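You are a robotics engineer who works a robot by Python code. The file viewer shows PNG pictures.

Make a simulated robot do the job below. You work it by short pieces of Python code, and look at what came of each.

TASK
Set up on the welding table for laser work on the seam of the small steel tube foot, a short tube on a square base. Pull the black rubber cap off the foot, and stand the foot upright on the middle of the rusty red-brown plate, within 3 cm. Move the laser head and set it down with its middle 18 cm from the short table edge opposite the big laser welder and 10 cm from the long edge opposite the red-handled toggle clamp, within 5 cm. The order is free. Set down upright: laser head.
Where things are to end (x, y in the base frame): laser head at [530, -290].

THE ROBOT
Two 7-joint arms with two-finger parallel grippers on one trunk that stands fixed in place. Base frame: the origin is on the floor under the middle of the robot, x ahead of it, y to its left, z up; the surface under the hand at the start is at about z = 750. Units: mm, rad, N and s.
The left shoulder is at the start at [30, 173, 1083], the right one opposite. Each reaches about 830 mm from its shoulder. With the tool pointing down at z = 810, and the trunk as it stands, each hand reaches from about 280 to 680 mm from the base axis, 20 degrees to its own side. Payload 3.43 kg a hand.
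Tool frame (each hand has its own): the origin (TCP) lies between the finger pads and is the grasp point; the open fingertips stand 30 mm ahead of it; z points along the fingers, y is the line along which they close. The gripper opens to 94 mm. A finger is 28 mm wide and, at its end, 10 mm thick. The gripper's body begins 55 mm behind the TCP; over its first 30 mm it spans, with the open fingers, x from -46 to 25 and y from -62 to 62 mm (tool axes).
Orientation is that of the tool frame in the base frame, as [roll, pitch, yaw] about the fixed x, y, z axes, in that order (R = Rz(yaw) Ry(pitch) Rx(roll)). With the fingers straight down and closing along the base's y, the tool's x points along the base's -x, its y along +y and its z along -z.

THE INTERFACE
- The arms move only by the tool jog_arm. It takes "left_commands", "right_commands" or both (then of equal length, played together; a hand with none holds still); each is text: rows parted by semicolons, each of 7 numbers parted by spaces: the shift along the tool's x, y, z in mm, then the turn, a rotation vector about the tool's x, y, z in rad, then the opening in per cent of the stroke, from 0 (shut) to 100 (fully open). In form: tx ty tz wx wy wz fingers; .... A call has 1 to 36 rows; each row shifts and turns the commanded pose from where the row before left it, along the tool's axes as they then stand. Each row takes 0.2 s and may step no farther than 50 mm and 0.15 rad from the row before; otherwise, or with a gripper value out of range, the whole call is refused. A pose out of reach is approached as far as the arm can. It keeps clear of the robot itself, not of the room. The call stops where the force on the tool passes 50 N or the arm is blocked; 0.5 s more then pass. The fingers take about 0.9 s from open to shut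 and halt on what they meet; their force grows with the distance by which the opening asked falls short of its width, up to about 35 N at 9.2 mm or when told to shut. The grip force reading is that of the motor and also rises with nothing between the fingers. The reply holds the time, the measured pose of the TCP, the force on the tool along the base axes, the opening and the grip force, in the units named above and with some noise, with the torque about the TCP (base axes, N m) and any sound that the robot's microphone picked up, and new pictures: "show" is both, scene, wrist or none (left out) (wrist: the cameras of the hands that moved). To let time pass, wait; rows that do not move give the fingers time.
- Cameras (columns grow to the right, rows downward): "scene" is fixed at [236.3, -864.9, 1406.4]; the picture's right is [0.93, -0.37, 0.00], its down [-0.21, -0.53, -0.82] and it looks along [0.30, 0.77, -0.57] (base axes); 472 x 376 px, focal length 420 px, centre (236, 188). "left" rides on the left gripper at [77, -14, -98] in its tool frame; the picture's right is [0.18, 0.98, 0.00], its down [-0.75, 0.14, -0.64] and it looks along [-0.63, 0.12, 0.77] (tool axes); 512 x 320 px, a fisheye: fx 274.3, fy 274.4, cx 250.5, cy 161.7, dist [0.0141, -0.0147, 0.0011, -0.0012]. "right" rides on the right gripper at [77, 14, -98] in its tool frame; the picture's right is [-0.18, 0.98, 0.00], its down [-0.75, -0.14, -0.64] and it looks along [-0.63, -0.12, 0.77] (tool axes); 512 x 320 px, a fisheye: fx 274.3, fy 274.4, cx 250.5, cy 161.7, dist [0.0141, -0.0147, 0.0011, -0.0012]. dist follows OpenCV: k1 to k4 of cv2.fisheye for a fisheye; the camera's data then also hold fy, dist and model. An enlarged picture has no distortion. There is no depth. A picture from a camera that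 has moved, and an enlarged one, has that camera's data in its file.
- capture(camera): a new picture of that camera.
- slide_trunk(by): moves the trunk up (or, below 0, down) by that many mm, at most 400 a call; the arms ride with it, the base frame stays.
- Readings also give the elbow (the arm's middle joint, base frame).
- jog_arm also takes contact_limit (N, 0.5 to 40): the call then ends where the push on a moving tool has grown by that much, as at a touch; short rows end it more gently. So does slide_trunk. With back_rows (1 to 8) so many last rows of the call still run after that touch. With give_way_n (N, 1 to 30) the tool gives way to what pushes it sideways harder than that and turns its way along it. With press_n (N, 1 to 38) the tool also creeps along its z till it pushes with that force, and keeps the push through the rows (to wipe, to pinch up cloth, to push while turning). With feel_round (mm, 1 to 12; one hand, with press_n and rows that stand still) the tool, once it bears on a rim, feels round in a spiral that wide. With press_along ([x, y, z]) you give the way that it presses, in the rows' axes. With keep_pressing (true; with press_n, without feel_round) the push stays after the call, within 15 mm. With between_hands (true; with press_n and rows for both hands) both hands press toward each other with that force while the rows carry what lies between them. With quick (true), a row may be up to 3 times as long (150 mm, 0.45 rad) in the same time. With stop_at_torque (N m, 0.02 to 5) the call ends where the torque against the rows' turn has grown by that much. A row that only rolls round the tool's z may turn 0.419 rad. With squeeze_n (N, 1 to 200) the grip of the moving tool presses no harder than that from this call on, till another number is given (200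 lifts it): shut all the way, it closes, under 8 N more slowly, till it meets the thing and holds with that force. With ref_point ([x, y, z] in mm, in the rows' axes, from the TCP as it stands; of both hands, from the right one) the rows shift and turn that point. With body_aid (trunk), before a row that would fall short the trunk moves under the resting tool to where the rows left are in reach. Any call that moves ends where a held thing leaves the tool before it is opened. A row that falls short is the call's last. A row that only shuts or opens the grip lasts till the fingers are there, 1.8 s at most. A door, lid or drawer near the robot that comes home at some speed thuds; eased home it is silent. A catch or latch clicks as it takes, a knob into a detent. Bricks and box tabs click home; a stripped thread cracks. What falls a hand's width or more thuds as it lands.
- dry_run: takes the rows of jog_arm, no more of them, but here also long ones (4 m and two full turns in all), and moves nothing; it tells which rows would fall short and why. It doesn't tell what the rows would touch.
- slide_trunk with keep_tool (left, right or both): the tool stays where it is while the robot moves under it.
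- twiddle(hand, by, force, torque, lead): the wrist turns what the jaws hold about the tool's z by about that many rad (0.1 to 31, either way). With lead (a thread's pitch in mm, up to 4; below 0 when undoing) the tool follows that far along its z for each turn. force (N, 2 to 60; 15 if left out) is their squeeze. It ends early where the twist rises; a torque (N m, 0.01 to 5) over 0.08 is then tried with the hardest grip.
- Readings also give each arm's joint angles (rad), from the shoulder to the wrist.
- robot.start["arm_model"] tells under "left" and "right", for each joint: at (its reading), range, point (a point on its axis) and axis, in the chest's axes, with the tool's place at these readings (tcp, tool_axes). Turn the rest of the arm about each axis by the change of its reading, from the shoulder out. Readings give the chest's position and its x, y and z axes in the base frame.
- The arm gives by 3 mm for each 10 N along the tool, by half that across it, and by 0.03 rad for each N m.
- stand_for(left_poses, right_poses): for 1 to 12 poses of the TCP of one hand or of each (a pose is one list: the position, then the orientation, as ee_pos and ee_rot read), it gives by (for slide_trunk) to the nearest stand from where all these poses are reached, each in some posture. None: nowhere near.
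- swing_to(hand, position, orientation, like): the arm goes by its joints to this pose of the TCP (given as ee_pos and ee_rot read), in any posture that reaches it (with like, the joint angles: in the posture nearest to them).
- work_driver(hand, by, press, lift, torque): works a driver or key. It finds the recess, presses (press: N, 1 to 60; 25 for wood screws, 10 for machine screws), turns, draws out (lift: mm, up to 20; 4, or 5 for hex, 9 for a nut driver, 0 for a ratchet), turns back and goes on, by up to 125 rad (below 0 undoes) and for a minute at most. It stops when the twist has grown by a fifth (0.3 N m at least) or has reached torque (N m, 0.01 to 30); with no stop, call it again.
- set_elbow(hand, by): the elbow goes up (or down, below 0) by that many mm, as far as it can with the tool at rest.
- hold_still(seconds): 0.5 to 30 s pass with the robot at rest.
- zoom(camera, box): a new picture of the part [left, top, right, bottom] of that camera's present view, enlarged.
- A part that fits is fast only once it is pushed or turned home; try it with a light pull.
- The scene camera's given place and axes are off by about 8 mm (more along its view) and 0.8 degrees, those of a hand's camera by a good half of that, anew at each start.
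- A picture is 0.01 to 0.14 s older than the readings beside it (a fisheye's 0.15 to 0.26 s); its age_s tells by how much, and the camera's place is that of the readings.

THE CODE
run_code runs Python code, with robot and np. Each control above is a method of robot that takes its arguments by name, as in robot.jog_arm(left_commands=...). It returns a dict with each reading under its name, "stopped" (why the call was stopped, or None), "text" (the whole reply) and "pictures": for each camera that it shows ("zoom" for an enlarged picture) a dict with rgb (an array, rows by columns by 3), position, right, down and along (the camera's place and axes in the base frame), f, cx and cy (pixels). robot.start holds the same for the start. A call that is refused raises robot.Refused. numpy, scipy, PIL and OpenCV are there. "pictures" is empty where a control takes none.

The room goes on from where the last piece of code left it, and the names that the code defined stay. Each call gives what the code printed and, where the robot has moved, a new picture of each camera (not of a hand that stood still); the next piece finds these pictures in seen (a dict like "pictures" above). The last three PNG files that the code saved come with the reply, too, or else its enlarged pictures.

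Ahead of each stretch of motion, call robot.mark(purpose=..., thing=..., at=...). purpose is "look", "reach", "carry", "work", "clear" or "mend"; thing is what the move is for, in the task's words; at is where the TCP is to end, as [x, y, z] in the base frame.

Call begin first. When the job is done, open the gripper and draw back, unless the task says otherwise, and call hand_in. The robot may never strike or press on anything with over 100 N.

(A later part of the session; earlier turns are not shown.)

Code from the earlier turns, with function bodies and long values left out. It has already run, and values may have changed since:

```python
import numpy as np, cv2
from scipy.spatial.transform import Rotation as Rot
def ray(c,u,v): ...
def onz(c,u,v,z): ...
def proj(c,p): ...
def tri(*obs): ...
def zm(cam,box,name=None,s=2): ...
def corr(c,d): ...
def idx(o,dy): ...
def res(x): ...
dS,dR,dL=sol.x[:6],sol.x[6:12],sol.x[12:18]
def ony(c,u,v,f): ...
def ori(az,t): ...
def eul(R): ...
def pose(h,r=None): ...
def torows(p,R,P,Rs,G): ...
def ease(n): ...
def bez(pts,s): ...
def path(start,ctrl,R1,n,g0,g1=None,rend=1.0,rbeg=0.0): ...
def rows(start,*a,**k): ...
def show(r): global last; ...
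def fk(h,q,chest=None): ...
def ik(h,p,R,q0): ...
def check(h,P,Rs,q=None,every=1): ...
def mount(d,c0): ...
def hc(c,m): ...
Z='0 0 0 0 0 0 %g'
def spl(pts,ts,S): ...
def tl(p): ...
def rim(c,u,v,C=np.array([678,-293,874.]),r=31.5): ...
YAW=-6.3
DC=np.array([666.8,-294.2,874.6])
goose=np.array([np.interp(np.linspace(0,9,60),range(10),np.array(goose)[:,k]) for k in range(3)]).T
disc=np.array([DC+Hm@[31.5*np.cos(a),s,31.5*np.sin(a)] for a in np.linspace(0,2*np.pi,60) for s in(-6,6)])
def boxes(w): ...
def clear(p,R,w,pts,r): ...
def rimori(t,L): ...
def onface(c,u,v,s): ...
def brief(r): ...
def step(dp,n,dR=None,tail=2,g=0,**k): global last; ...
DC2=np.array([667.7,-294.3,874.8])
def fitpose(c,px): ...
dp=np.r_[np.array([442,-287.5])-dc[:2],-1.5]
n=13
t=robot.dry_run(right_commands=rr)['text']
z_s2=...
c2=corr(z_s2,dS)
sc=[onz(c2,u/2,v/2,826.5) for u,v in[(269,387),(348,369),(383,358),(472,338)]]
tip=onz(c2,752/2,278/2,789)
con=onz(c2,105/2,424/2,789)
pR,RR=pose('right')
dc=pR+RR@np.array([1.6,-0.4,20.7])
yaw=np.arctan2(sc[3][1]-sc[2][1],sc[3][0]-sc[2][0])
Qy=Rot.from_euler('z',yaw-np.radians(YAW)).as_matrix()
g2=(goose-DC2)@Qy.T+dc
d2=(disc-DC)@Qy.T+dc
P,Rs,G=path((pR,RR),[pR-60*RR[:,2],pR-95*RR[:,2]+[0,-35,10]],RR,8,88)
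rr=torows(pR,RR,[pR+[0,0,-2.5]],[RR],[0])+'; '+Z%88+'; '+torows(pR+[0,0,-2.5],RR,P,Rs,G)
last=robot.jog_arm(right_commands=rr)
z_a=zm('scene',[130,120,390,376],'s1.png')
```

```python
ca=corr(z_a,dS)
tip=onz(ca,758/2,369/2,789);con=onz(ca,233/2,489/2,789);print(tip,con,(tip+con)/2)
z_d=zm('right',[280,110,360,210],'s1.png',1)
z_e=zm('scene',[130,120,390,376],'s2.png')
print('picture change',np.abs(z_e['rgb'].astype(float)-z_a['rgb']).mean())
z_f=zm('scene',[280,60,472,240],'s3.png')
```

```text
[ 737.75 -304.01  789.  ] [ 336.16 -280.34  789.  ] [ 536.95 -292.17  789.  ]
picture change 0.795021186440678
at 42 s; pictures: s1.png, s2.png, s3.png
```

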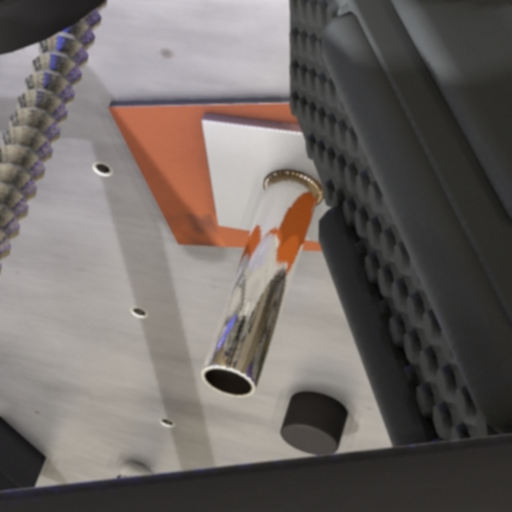

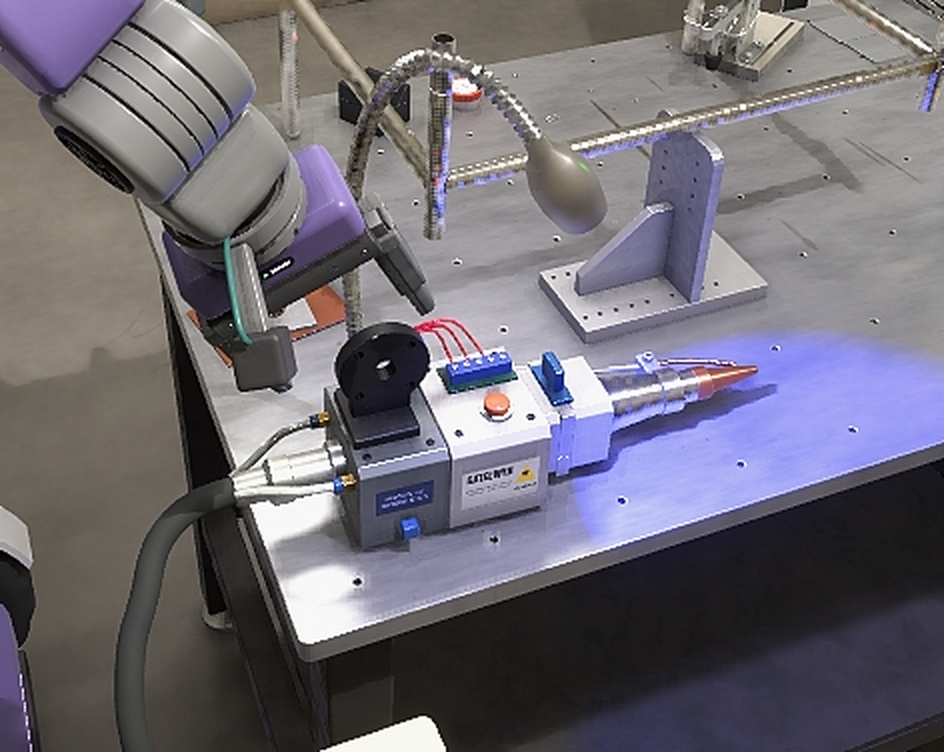

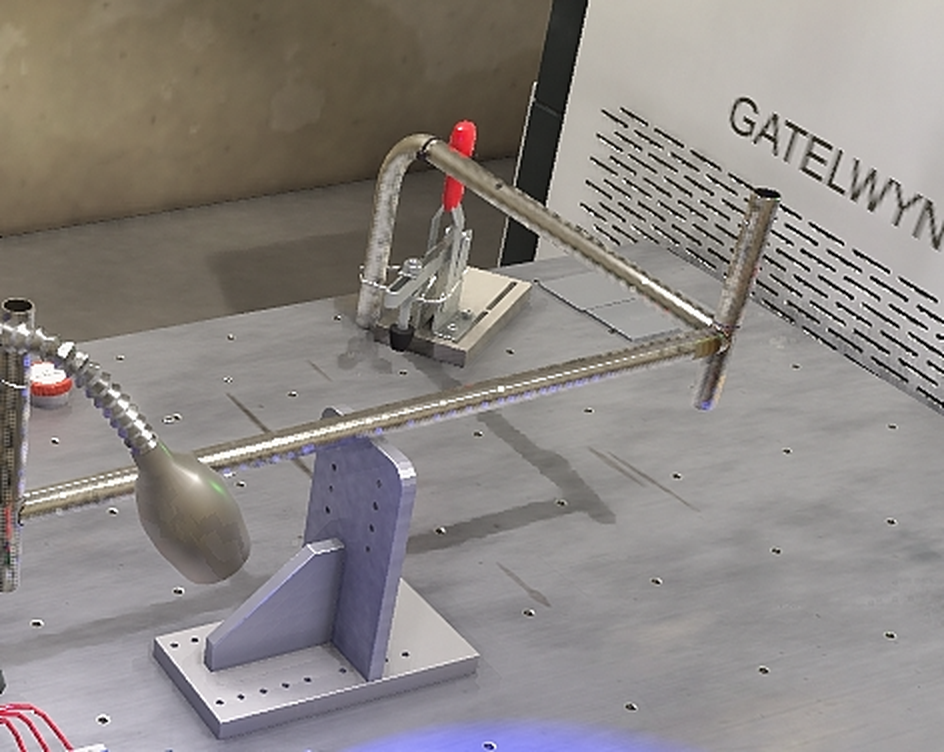

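Request:
hand_in()

```text
Handed in.
```

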